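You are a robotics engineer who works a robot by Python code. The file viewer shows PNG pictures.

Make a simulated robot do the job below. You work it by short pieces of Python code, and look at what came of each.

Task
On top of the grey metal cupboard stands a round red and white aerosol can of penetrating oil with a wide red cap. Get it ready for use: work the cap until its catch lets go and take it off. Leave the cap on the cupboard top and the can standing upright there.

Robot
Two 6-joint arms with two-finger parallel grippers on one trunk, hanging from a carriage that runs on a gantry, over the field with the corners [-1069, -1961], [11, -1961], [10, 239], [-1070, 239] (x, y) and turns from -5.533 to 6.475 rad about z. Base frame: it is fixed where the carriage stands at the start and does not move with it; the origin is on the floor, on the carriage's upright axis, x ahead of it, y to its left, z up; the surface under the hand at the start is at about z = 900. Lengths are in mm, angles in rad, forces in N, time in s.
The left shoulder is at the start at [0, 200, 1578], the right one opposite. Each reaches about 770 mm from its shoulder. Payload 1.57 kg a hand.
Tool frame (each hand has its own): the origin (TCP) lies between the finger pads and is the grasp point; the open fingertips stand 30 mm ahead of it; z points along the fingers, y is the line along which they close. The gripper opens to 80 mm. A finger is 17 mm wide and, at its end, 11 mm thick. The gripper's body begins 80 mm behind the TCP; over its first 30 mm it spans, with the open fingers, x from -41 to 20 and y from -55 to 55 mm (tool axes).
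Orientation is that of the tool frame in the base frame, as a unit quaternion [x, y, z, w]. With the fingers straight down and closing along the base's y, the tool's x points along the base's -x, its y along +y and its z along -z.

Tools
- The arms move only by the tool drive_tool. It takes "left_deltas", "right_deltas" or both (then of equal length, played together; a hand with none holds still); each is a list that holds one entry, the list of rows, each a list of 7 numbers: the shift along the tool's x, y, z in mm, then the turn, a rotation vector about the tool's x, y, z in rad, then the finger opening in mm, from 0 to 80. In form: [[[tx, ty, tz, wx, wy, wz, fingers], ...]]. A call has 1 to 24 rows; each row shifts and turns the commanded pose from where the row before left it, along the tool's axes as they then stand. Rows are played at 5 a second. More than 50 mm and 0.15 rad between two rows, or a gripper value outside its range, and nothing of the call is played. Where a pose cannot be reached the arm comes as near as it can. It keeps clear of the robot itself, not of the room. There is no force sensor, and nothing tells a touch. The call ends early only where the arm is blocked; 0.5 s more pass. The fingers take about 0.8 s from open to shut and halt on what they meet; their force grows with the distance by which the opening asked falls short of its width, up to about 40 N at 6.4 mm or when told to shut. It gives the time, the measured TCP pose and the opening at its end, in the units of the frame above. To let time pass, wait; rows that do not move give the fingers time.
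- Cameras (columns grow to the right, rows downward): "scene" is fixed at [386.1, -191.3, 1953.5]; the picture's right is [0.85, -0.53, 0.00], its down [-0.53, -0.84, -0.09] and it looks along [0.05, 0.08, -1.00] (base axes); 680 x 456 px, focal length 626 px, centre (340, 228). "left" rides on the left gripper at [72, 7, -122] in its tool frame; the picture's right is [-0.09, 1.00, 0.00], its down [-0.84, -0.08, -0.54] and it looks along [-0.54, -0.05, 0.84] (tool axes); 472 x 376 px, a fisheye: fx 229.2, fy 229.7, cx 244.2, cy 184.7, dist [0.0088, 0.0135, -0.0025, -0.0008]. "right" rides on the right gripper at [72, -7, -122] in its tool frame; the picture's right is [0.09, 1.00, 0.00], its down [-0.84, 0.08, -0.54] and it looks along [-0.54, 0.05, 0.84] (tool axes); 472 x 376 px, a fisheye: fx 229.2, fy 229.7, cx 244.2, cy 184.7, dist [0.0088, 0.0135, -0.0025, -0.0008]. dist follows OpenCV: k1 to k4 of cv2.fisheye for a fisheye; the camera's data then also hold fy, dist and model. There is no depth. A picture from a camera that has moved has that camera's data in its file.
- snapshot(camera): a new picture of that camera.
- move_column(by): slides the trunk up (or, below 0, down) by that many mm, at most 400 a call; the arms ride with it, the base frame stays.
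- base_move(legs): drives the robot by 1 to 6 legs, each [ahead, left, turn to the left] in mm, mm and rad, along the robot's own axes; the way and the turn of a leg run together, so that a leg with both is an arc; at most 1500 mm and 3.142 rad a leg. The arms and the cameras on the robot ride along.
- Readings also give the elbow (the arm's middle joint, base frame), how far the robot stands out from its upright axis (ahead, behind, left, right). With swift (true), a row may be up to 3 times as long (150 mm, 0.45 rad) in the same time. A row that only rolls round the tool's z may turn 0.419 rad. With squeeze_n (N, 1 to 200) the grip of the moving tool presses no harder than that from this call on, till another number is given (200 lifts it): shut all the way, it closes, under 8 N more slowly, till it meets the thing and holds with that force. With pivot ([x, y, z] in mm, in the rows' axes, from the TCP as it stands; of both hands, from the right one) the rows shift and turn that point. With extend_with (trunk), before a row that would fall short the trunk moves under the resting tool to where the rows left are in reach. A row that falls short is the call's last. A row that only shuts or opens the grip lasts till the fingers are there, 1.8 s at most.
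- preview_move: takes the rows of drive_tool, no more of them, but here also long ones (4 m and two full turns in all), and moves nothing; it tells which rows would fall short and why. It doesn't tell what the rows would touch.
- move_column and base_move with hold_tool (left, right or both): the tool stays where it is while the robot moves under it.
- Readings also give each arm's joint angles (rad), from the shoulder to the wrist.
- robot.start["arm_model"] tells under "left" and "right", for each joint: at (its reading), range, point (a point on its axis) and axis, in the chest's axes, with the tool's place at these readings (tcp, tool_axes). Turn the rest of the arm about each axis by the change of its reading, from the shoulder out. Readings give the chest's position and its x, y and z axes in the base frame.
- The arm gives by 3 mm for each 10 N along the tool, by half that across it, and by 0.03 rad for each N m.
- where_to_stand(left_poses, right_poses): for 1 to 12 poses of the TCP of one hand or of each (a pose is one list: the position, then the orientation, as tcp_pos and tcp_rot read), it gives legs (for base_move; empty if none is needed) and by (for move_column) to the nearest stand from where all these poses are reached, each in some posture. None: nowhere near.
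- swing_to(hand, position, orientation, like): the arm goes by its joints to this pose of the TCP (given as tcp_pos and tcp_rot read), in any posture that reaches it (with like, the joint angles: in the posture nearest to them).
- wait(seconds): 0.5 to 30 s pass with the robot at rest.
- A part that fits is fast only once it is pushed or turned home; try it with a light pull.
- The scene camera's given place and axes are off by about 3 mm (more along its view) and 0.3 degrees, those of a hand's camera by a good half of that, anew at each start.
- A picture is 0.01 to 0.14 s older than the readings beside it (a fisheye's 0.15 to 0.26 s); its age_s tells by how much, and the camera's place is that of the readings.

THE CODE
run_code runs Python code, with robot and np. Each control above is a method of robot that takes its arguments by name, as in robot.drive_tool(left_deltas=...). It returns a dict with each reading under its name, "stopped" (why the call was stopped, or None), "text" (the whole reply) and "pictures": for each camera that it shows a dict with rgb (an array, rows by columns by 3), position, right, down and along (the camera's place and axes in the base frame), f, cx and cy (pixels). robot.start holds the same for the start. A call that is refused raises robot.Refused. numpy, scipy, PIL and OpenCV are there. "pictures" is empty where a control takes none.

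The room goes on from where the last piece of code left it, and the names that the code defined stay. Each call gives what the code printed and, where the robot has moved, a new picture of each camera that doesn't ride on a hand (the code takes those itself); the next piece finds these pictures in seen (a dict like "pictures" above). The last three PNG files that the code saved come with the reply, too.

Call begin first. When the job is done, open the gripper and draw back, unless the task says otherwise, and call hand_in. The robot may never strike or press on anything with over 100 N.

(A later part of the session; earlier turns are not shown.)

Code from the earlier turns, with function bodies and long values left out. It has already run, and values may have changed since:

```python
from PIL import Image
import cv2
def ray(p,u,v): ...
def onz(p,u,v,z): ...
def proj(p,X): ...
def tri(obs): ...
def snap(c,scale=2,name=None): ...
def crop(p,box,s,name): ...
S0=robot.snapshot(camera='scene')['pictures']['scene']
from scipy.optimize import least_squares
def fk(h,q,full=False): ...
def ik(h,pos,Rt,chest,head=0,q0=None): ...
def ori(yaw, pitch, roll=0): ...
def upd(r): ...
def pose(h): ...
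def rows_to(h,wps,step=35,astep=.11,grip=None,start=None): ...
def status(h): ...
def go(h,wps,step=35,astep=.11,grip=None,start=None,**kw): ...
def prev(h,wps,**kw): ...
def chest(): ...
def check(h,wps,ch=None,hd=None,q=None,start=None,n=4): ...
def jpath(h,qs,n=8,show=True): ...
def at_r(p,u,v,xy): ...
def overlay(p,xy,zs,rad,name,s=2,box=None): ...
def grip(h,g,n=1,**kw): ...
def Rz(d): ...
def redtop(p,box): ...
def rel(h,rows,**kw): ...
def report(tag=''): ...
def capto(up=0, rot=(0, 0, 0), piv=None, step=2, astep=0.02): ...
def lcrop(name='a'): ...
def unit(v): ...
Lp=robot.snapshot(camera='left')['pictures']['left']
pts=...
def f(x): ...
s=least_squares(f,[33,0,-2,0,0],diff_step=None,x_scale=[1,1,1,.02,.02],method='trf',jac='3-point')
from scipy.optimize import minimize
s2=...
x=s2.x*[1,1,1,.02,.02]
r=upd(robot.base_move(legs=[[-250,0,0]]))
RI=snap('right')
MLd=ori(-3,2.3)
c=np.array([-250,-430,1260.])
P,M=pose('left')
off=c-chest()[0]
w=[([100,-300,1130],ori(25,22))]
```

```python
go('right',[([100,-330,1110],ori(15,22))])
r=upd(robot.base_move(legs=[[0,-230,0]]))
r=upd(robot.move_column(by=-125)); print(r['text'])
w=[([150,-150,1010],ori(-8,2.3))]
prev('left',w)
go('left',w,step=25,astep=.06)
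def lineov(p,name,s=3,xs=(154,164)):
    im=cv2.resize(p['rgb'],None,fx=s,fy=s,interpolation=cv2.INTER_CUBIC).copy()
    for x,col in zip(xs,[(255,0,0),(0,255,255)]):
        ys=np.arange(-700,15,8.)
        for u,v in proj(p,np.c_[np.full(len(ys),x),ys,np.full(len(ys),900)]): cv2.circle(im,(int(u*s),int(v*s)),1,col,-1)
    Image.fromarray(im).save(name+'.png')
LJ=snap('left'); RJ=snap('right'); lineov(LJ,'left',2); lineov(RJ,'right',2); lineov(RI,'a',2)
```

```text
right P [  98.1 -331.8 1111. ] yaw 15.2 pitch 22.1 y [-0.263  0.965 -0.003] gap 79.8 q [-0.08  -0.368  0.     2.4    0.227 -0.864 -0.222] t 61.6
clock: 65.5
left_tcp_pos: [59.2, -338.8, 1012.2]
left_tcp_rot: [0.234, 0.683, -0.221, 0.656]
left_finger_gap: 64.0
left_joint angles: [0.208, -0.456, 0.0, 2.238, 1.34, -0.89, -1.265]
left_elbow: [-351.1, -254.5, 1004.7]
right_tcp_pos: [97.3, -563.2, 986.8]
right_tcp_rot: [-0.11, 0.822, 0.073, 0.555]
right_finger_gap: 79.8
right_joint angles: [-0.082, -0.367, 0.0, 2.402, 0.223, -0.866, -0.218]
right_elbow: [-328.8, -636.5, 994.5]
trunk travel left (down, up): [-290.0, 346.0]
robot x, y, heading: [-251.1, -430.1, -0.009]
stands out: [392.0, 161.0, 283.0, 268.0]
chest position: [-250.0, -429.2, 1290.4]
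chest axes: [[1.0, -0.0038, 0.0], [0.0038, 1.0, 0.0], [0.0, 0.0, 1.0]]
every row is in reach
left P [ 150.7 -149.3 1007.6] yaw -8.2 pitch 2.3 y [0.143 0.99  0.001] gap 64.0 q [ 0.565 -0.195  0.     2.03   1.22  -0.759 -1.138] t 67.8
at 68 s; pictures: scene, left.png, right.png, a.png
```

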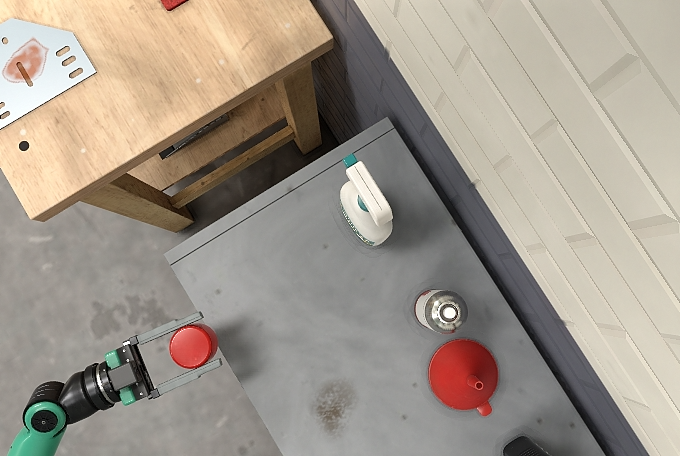

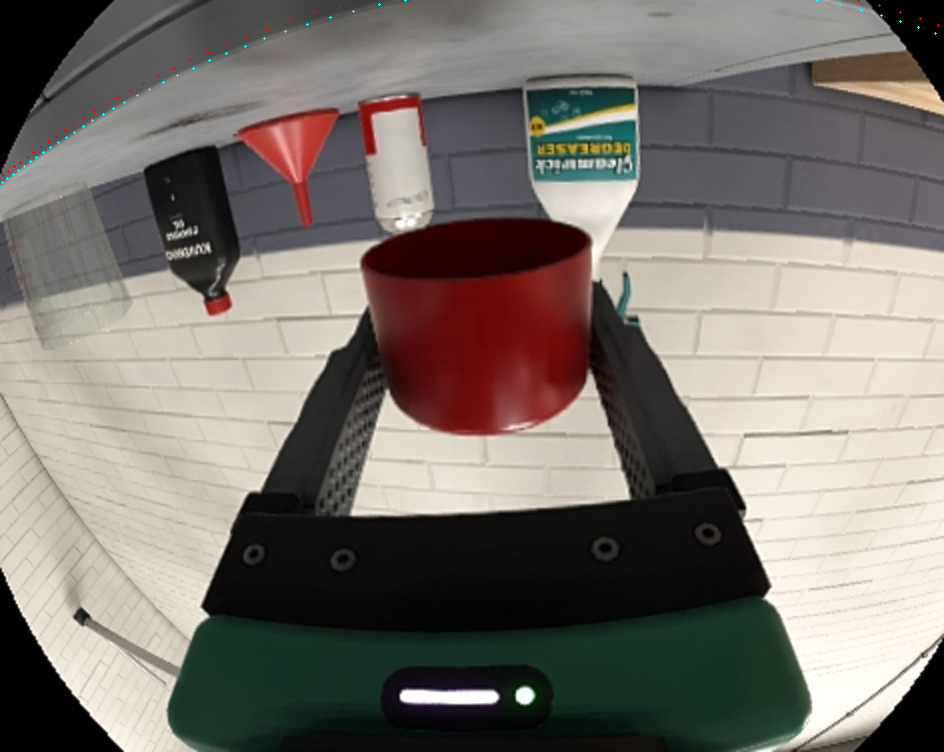

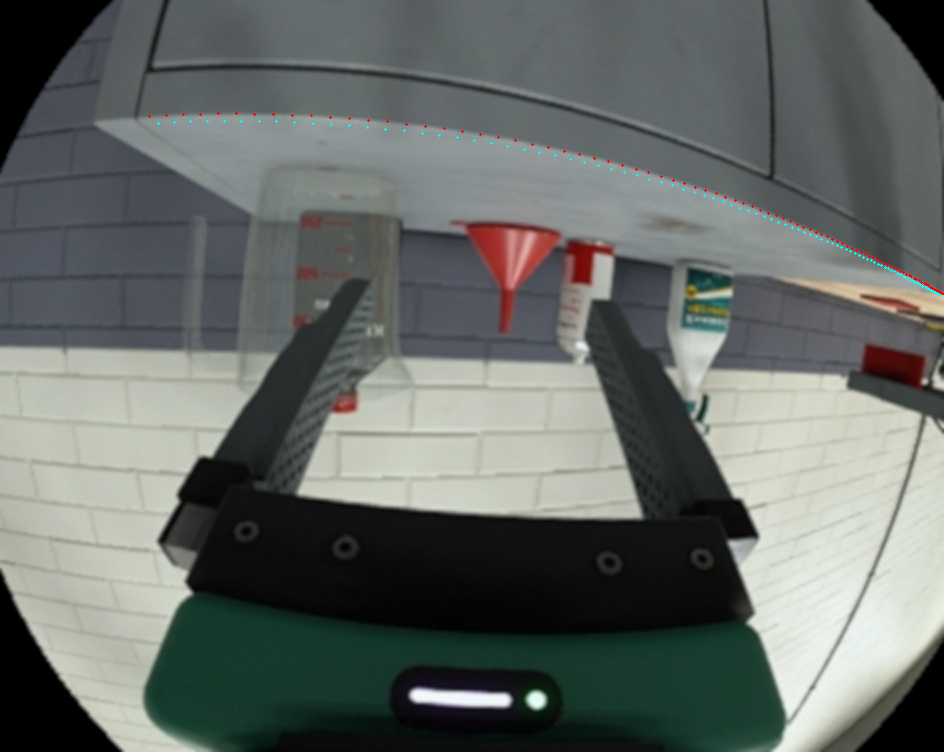

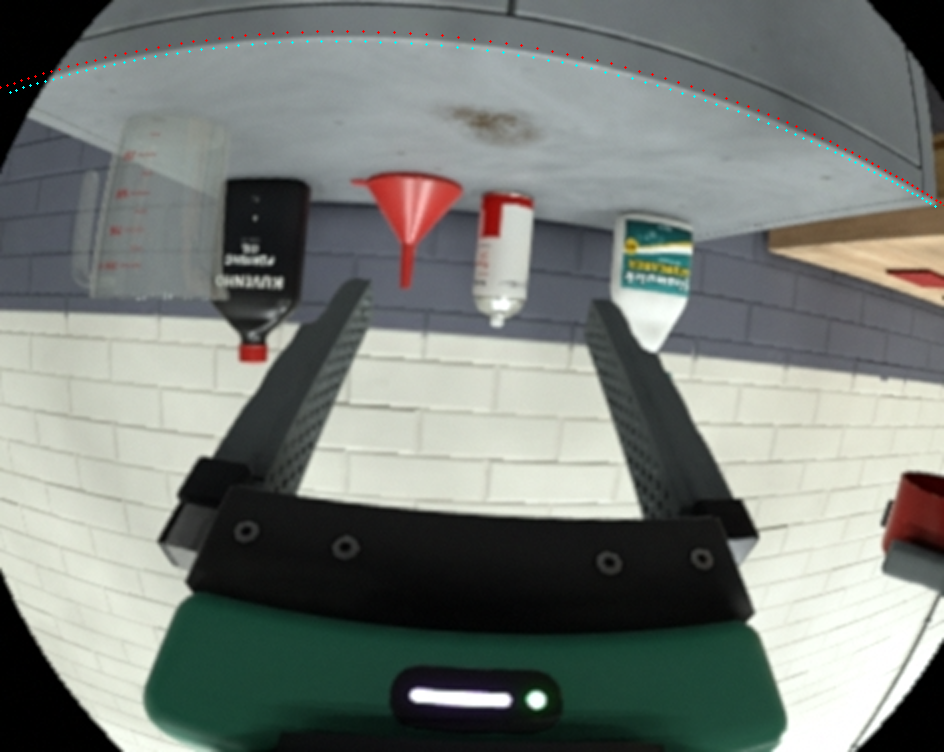

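```python
w=[([150,-340,985],ori(48,22))]
check('right',w,n=3); prev('right',w)
go('right',w,step=25,astep=.08)
w=[([230,-140,1000],MLd),([230,-140,954],MLd)]
prev('left',w)
go('left',w,step=12,astep=.05)
RK=snap('right',3); LK=snap('left')
```

```text
[ 115. -489.  986.] [-0.268 -0.235  2.3    0.227 -0.898 -0.217] err 0.0 elb [-288. -639.  988.] wr [ -72. -581. 1070.]
[ 132. -414.  985.] [-0.392 -0.071  2.143  0.302 -0.92  -0.286] err 0.0 elb [-240. -624.  986.] wr [ -34. -540. 1070.]
[ 150. -340.  985.] [-0.477  0.116  1.92   0.428 -0.92  -0.412] err 0.0 elb [-190. -598.  993.] wr [  10. -495. 1069.]
every row is in reach
right P [ 150.1 -340.5  986.5] yaw 47.6 pitch 22.2 y [-0.74   0.672 -0.005] gap 79.8 q [-0.48   0.119  0.     1.925  0.414 -0.923 -0.403] t 70.4
every row is in reach
left P [ 229.6 -141.1  956. ] yaw -2.9 pitch 2.2 y [ 0.051  0.999 -0.004] gap 64.0 q [ 0.379  0.017  0.     1.593  1.393 -0.433 -1.389] t 73.0
at 73 s; pictures: scene, right.png, left.png
```

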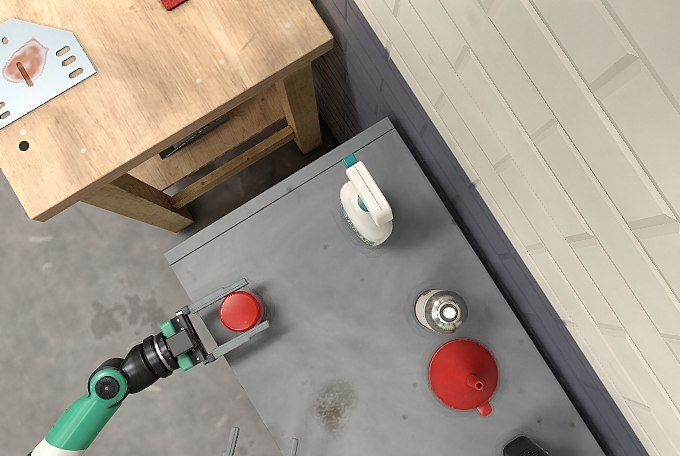

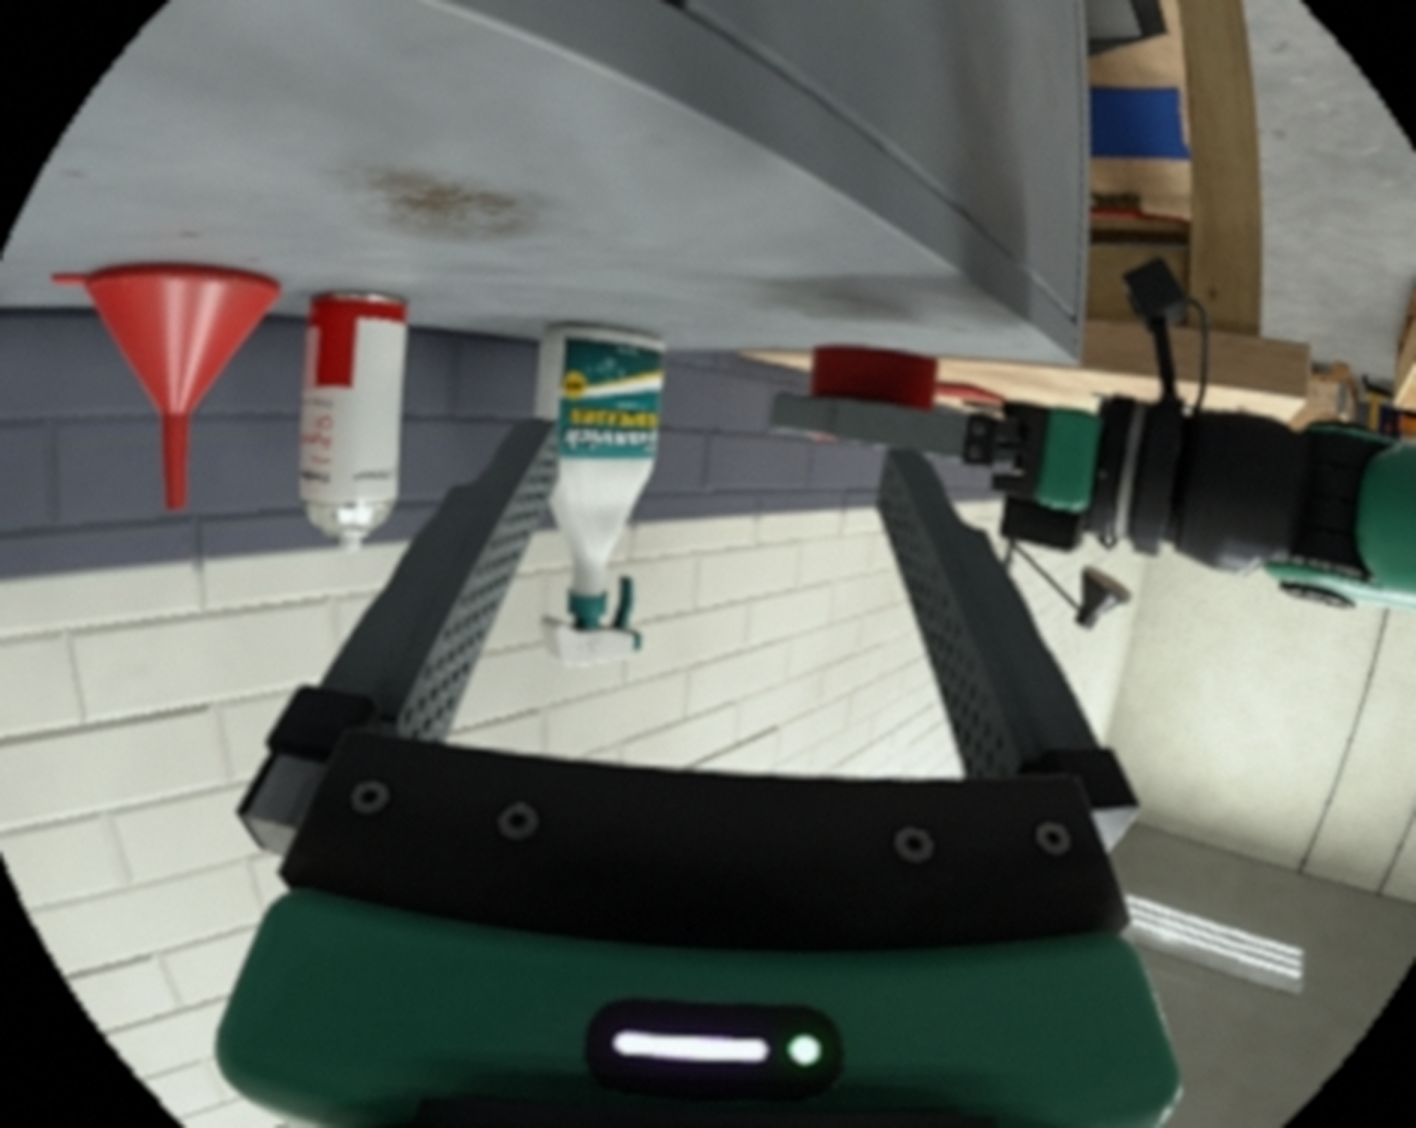

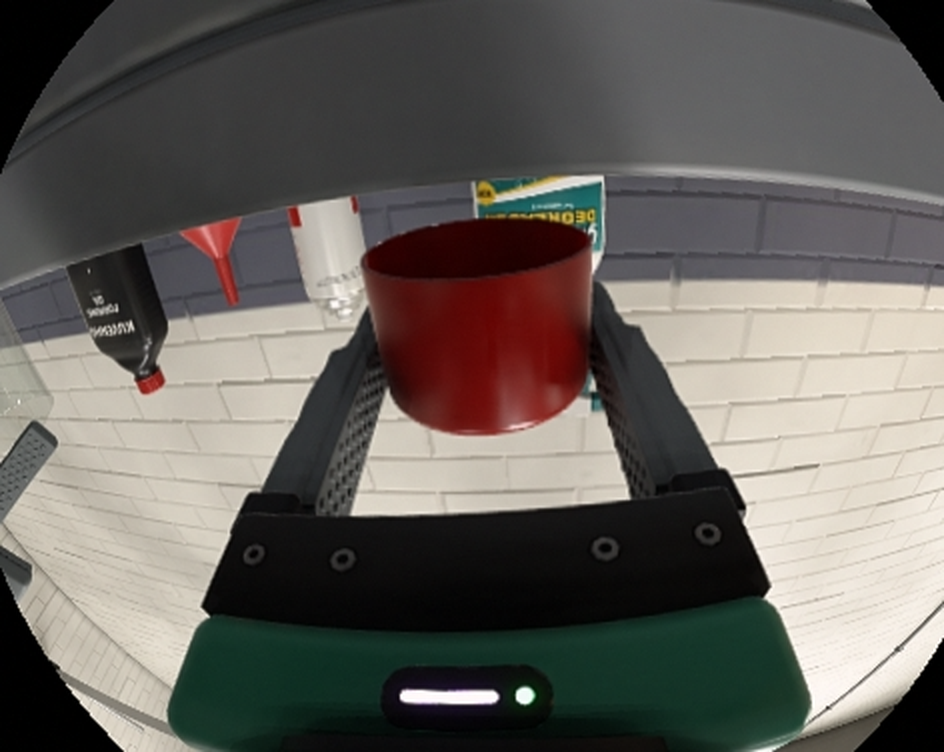

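```python
def captop():
    p=robot.snapshot(camera='left')['pictures']['left']; a=p['rgb'].astype(float)
    col=a[195:240,232:248].mean(1); red=(col[:,0]-col[:,2])/(col.sum(1)+1)
    g=col[:,2]; i=np.argmax(np.diff(g)); return 195+i, p
go('left',[([230,-140,940],MLd)],step=5)
print(captop()[0])
P,M=pose('left'); z=940.
for k in range(4):
    d=M.T@np.array([0,0,-2.]); rel('left',[[*d,0,0,0]]); z-=2
    print('cmd',z,end=' '); status('left'); print(captop()[0])
RL=snap('right'); crop(RL,(230,60,400,190),6,'a')
```

```text
left P [ 229.5 -138.8  938.4] yaw -3.0 pitch 2.5 y [0.052 0.999 0.   ] gap 64.0 q [ 0.384  0.024  0.     1.524  1.515 -0.431 -1.531] t 74.1
217
cmd 938.0 left P [ 230.5 -139.8  936.7] yaw -3.0 pitch 2.7 y [0.052 0.999 0.   ] gap 64.0 q [ 0.38   0.028  0.     1.51   1.538 -0.428 -1.555] t 74.8
217
cmd 936.0 left P [ 230.1 -141.3  934.5] yaw -3.0 pitch 2.4 y [0.052 0.999 0.   ] gap 64.0 q [ 0.384  0.026  0.     1.503  1.557 -0.431 -1.576] t 75.3
217
cmd 934.0 left P [ 230.2 -141.1  934.4] yaw -3.2 pitch 2.3 y [ 0.055  0.998 -0.003] gap 64.0 q [ 0.384  0.028  0.     1.497  1.571 -0.433 -1.587] t 75.7
217
cmd 932.0 left P [ 230.5 -140.9  934.2] yaw -3.0 pitch 2.1 y [ 0.052  0.999 -0.008] gap 64.0 q [ 0.386  0.03   0.     1.491  1.59  -0.436 -1.602] t 76.1
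217
at 76 s; pictures: scene, right.png, a.png
```

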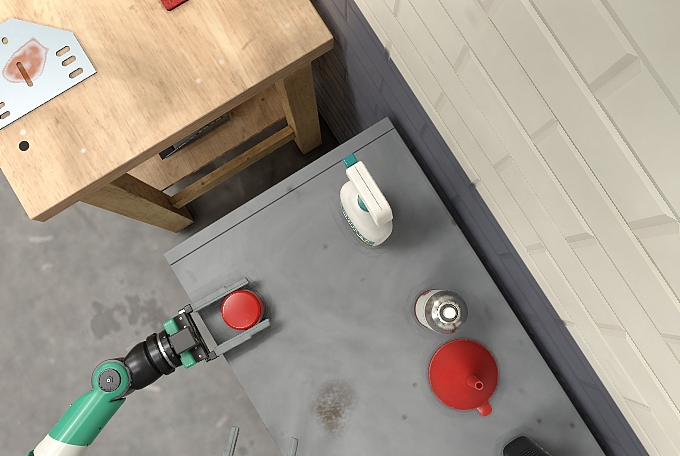

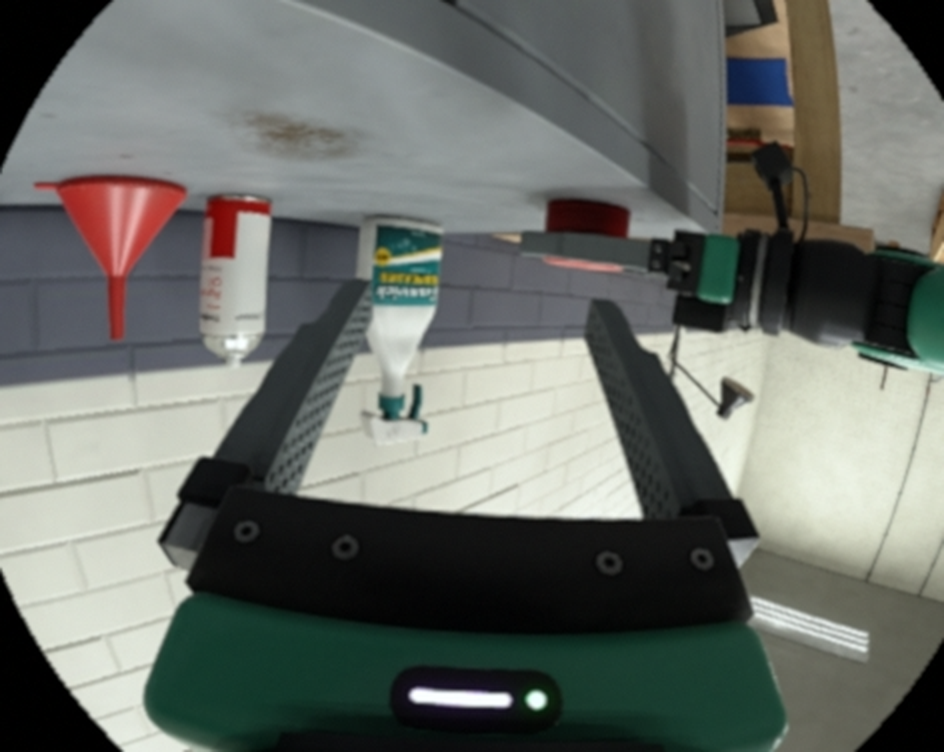

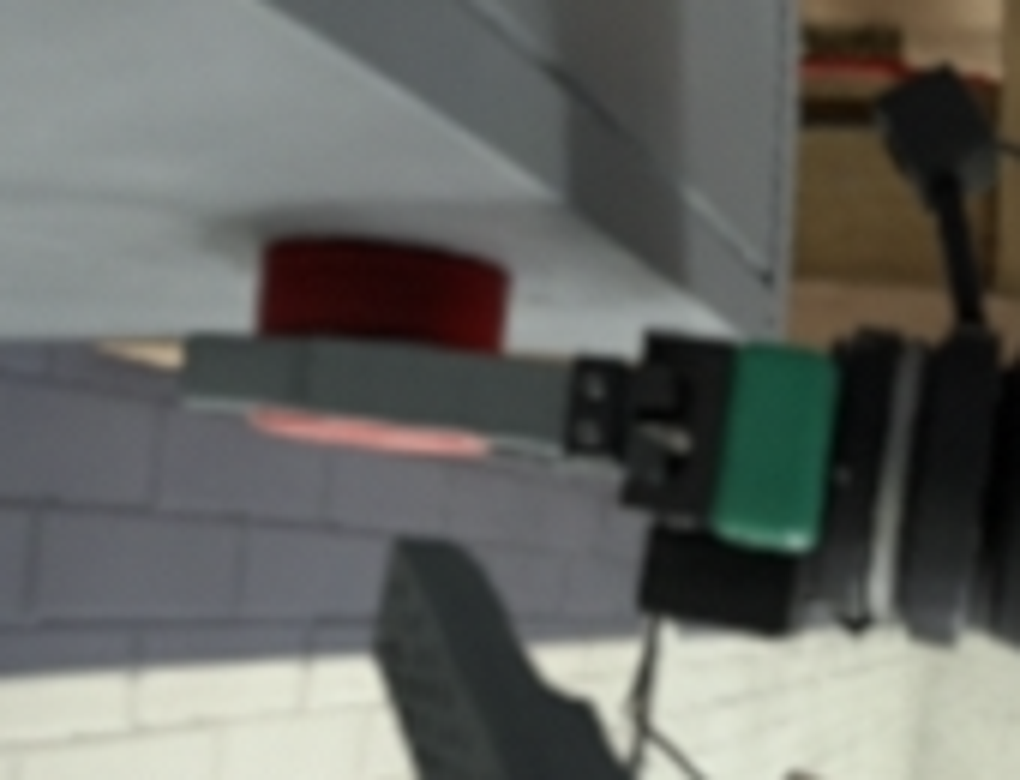

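```python
P,M=pose('left')
rel('left',[[*(M.T@np.array([0,0,2.])),0,0,0]])
grip('left',0,n=2,squeeze_n=5)
grip('left',71,n=2); grip('left',80,n=2,squeeze_n=200)
P,M=pose('left')
go('left',[(P+[0,0,35],M)],step=8)
go('left',[(P+[-90,0,70],M),([90,-140,1030],ori(-8,20))],step=25,astep=.08)
go('right',[([100,-400,1010],ori(35,22))],step=25,astep=.08)
upd(robot.wait(seconds=2))
LM=snap('left'); RM=snap('right'); SM=snap('scene')
t=redtop(SM,(200,270,290,350)); print('cap',onz(SM,t[0],t[1],942))
print('can nozzle',onz(SM,449,313,1063))
print('diff funnel/spray/oil',[np.abs(SM['rgb'][b[1]:b[3],b[0]:b[2]].astype(int)-S0['rgb'][b[1]:b[3],b[0]:b[2]]).mean().round(1) for b in [(425,360,500,420),(335,150,400,250),(500,432,550,456)]])
```

```text
left P [ 230.4 -141.   934. ] yaw -2.8 pitch 2.2 y [ 0.049  0.999 -0.005] gap 64.5 q [ 0.384  0.026  0.     1.494  1.588 -0.431 -1.602] t 77.1
left P [ 228.9 -139.3  931.4] yaw -3.0 pitch 2.3 y [0.052 0.999 0.003] gap 71.3 q [ 0.384  0.026  0.     1.487  1.597 -0.429 -1.621] t 78.5
left P [ 228.9 -139.3  931.4] yaw -2.9 pitch 2.4 y [0.051 0.999 0.002] gap 80.1 q [ 0.384  0.026  0.     1.487  1.597 -0.429 -1.621] t 79.3
left P [ 229.2 -139.1  967.8] yaw -2.8 pitch 2.4 y [0.05  0.999 0.003] gap 80.1 q [ 0.384  0.012  0.     1.651  1.279 -0.45  -1.271] t 80.9
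left P [ 114.9 -140.6 1015.5] yaw -5.0 pitch 10.9 y [0.089 0.996 0.006] gap 80.1 q [ 0.649 -0.265  0.     2.267  0.942 -0.949 -0.852] t 82.7
right P [ 101.3 -400.2 1006.2] yaw 35.7 pitch 21.3 y [-0.581  0.814  0.007] gap 79.8 q [-0.529 -0.124  0.     2.281  0.112 -0.965 -0.093] t 84.1
cap [ 233.014 -140.572  942.   ]
can nozzle [ 496.581 -304.261 1063.   ]
diff funnel/spray/oil [np.float64(26.6), np.float64(7.5), np.float64(17.4)]
at 86 s; pictures: scene, left.png, right.png, scene.png
```

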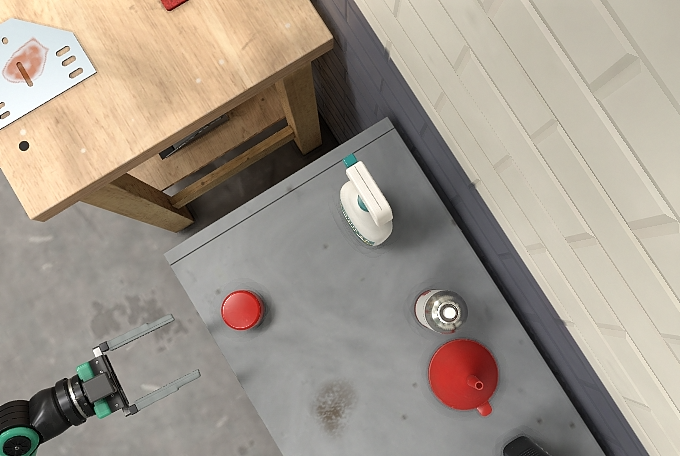

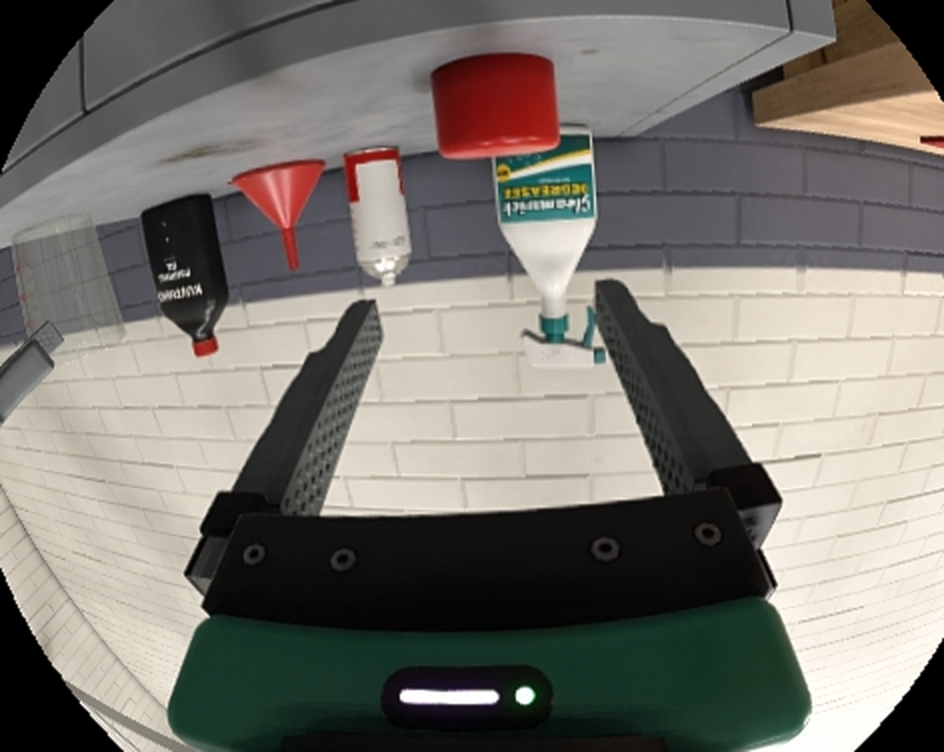

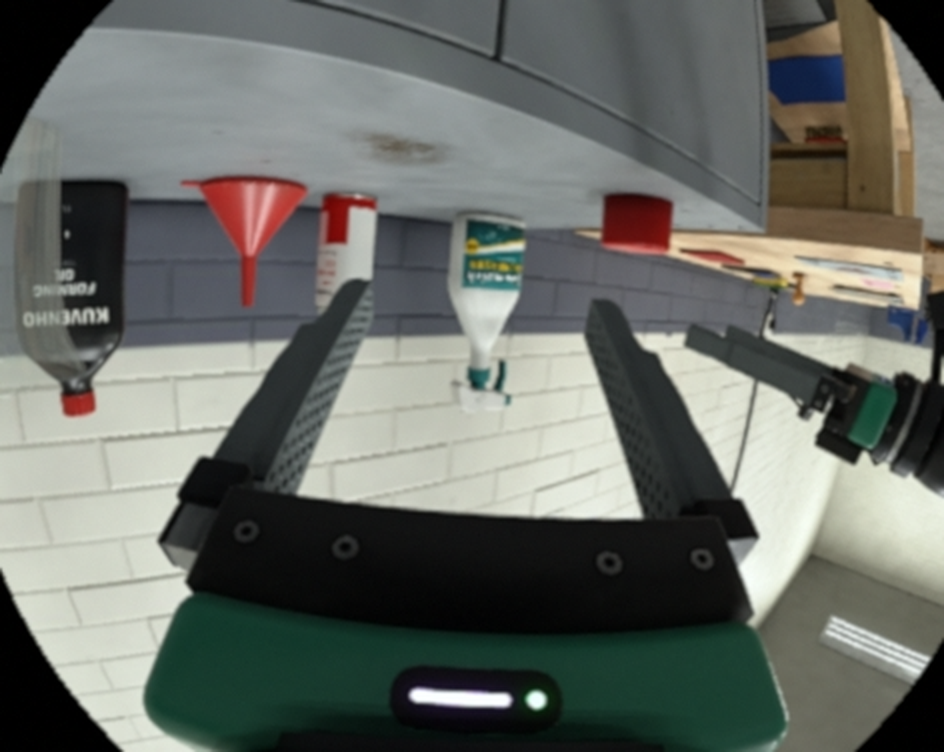

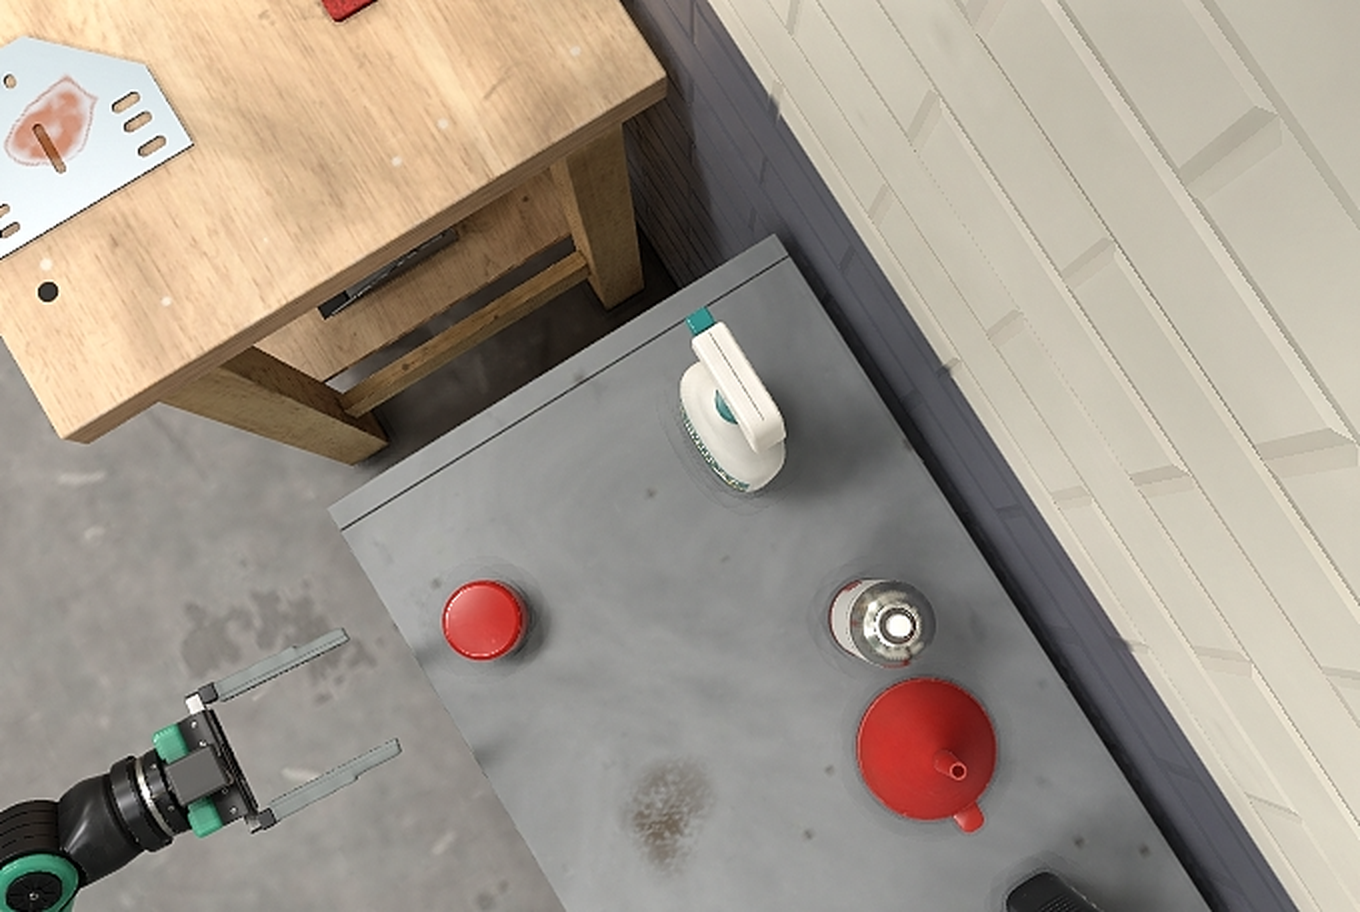

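Request:
hand_in()

```text
Handed in.
```

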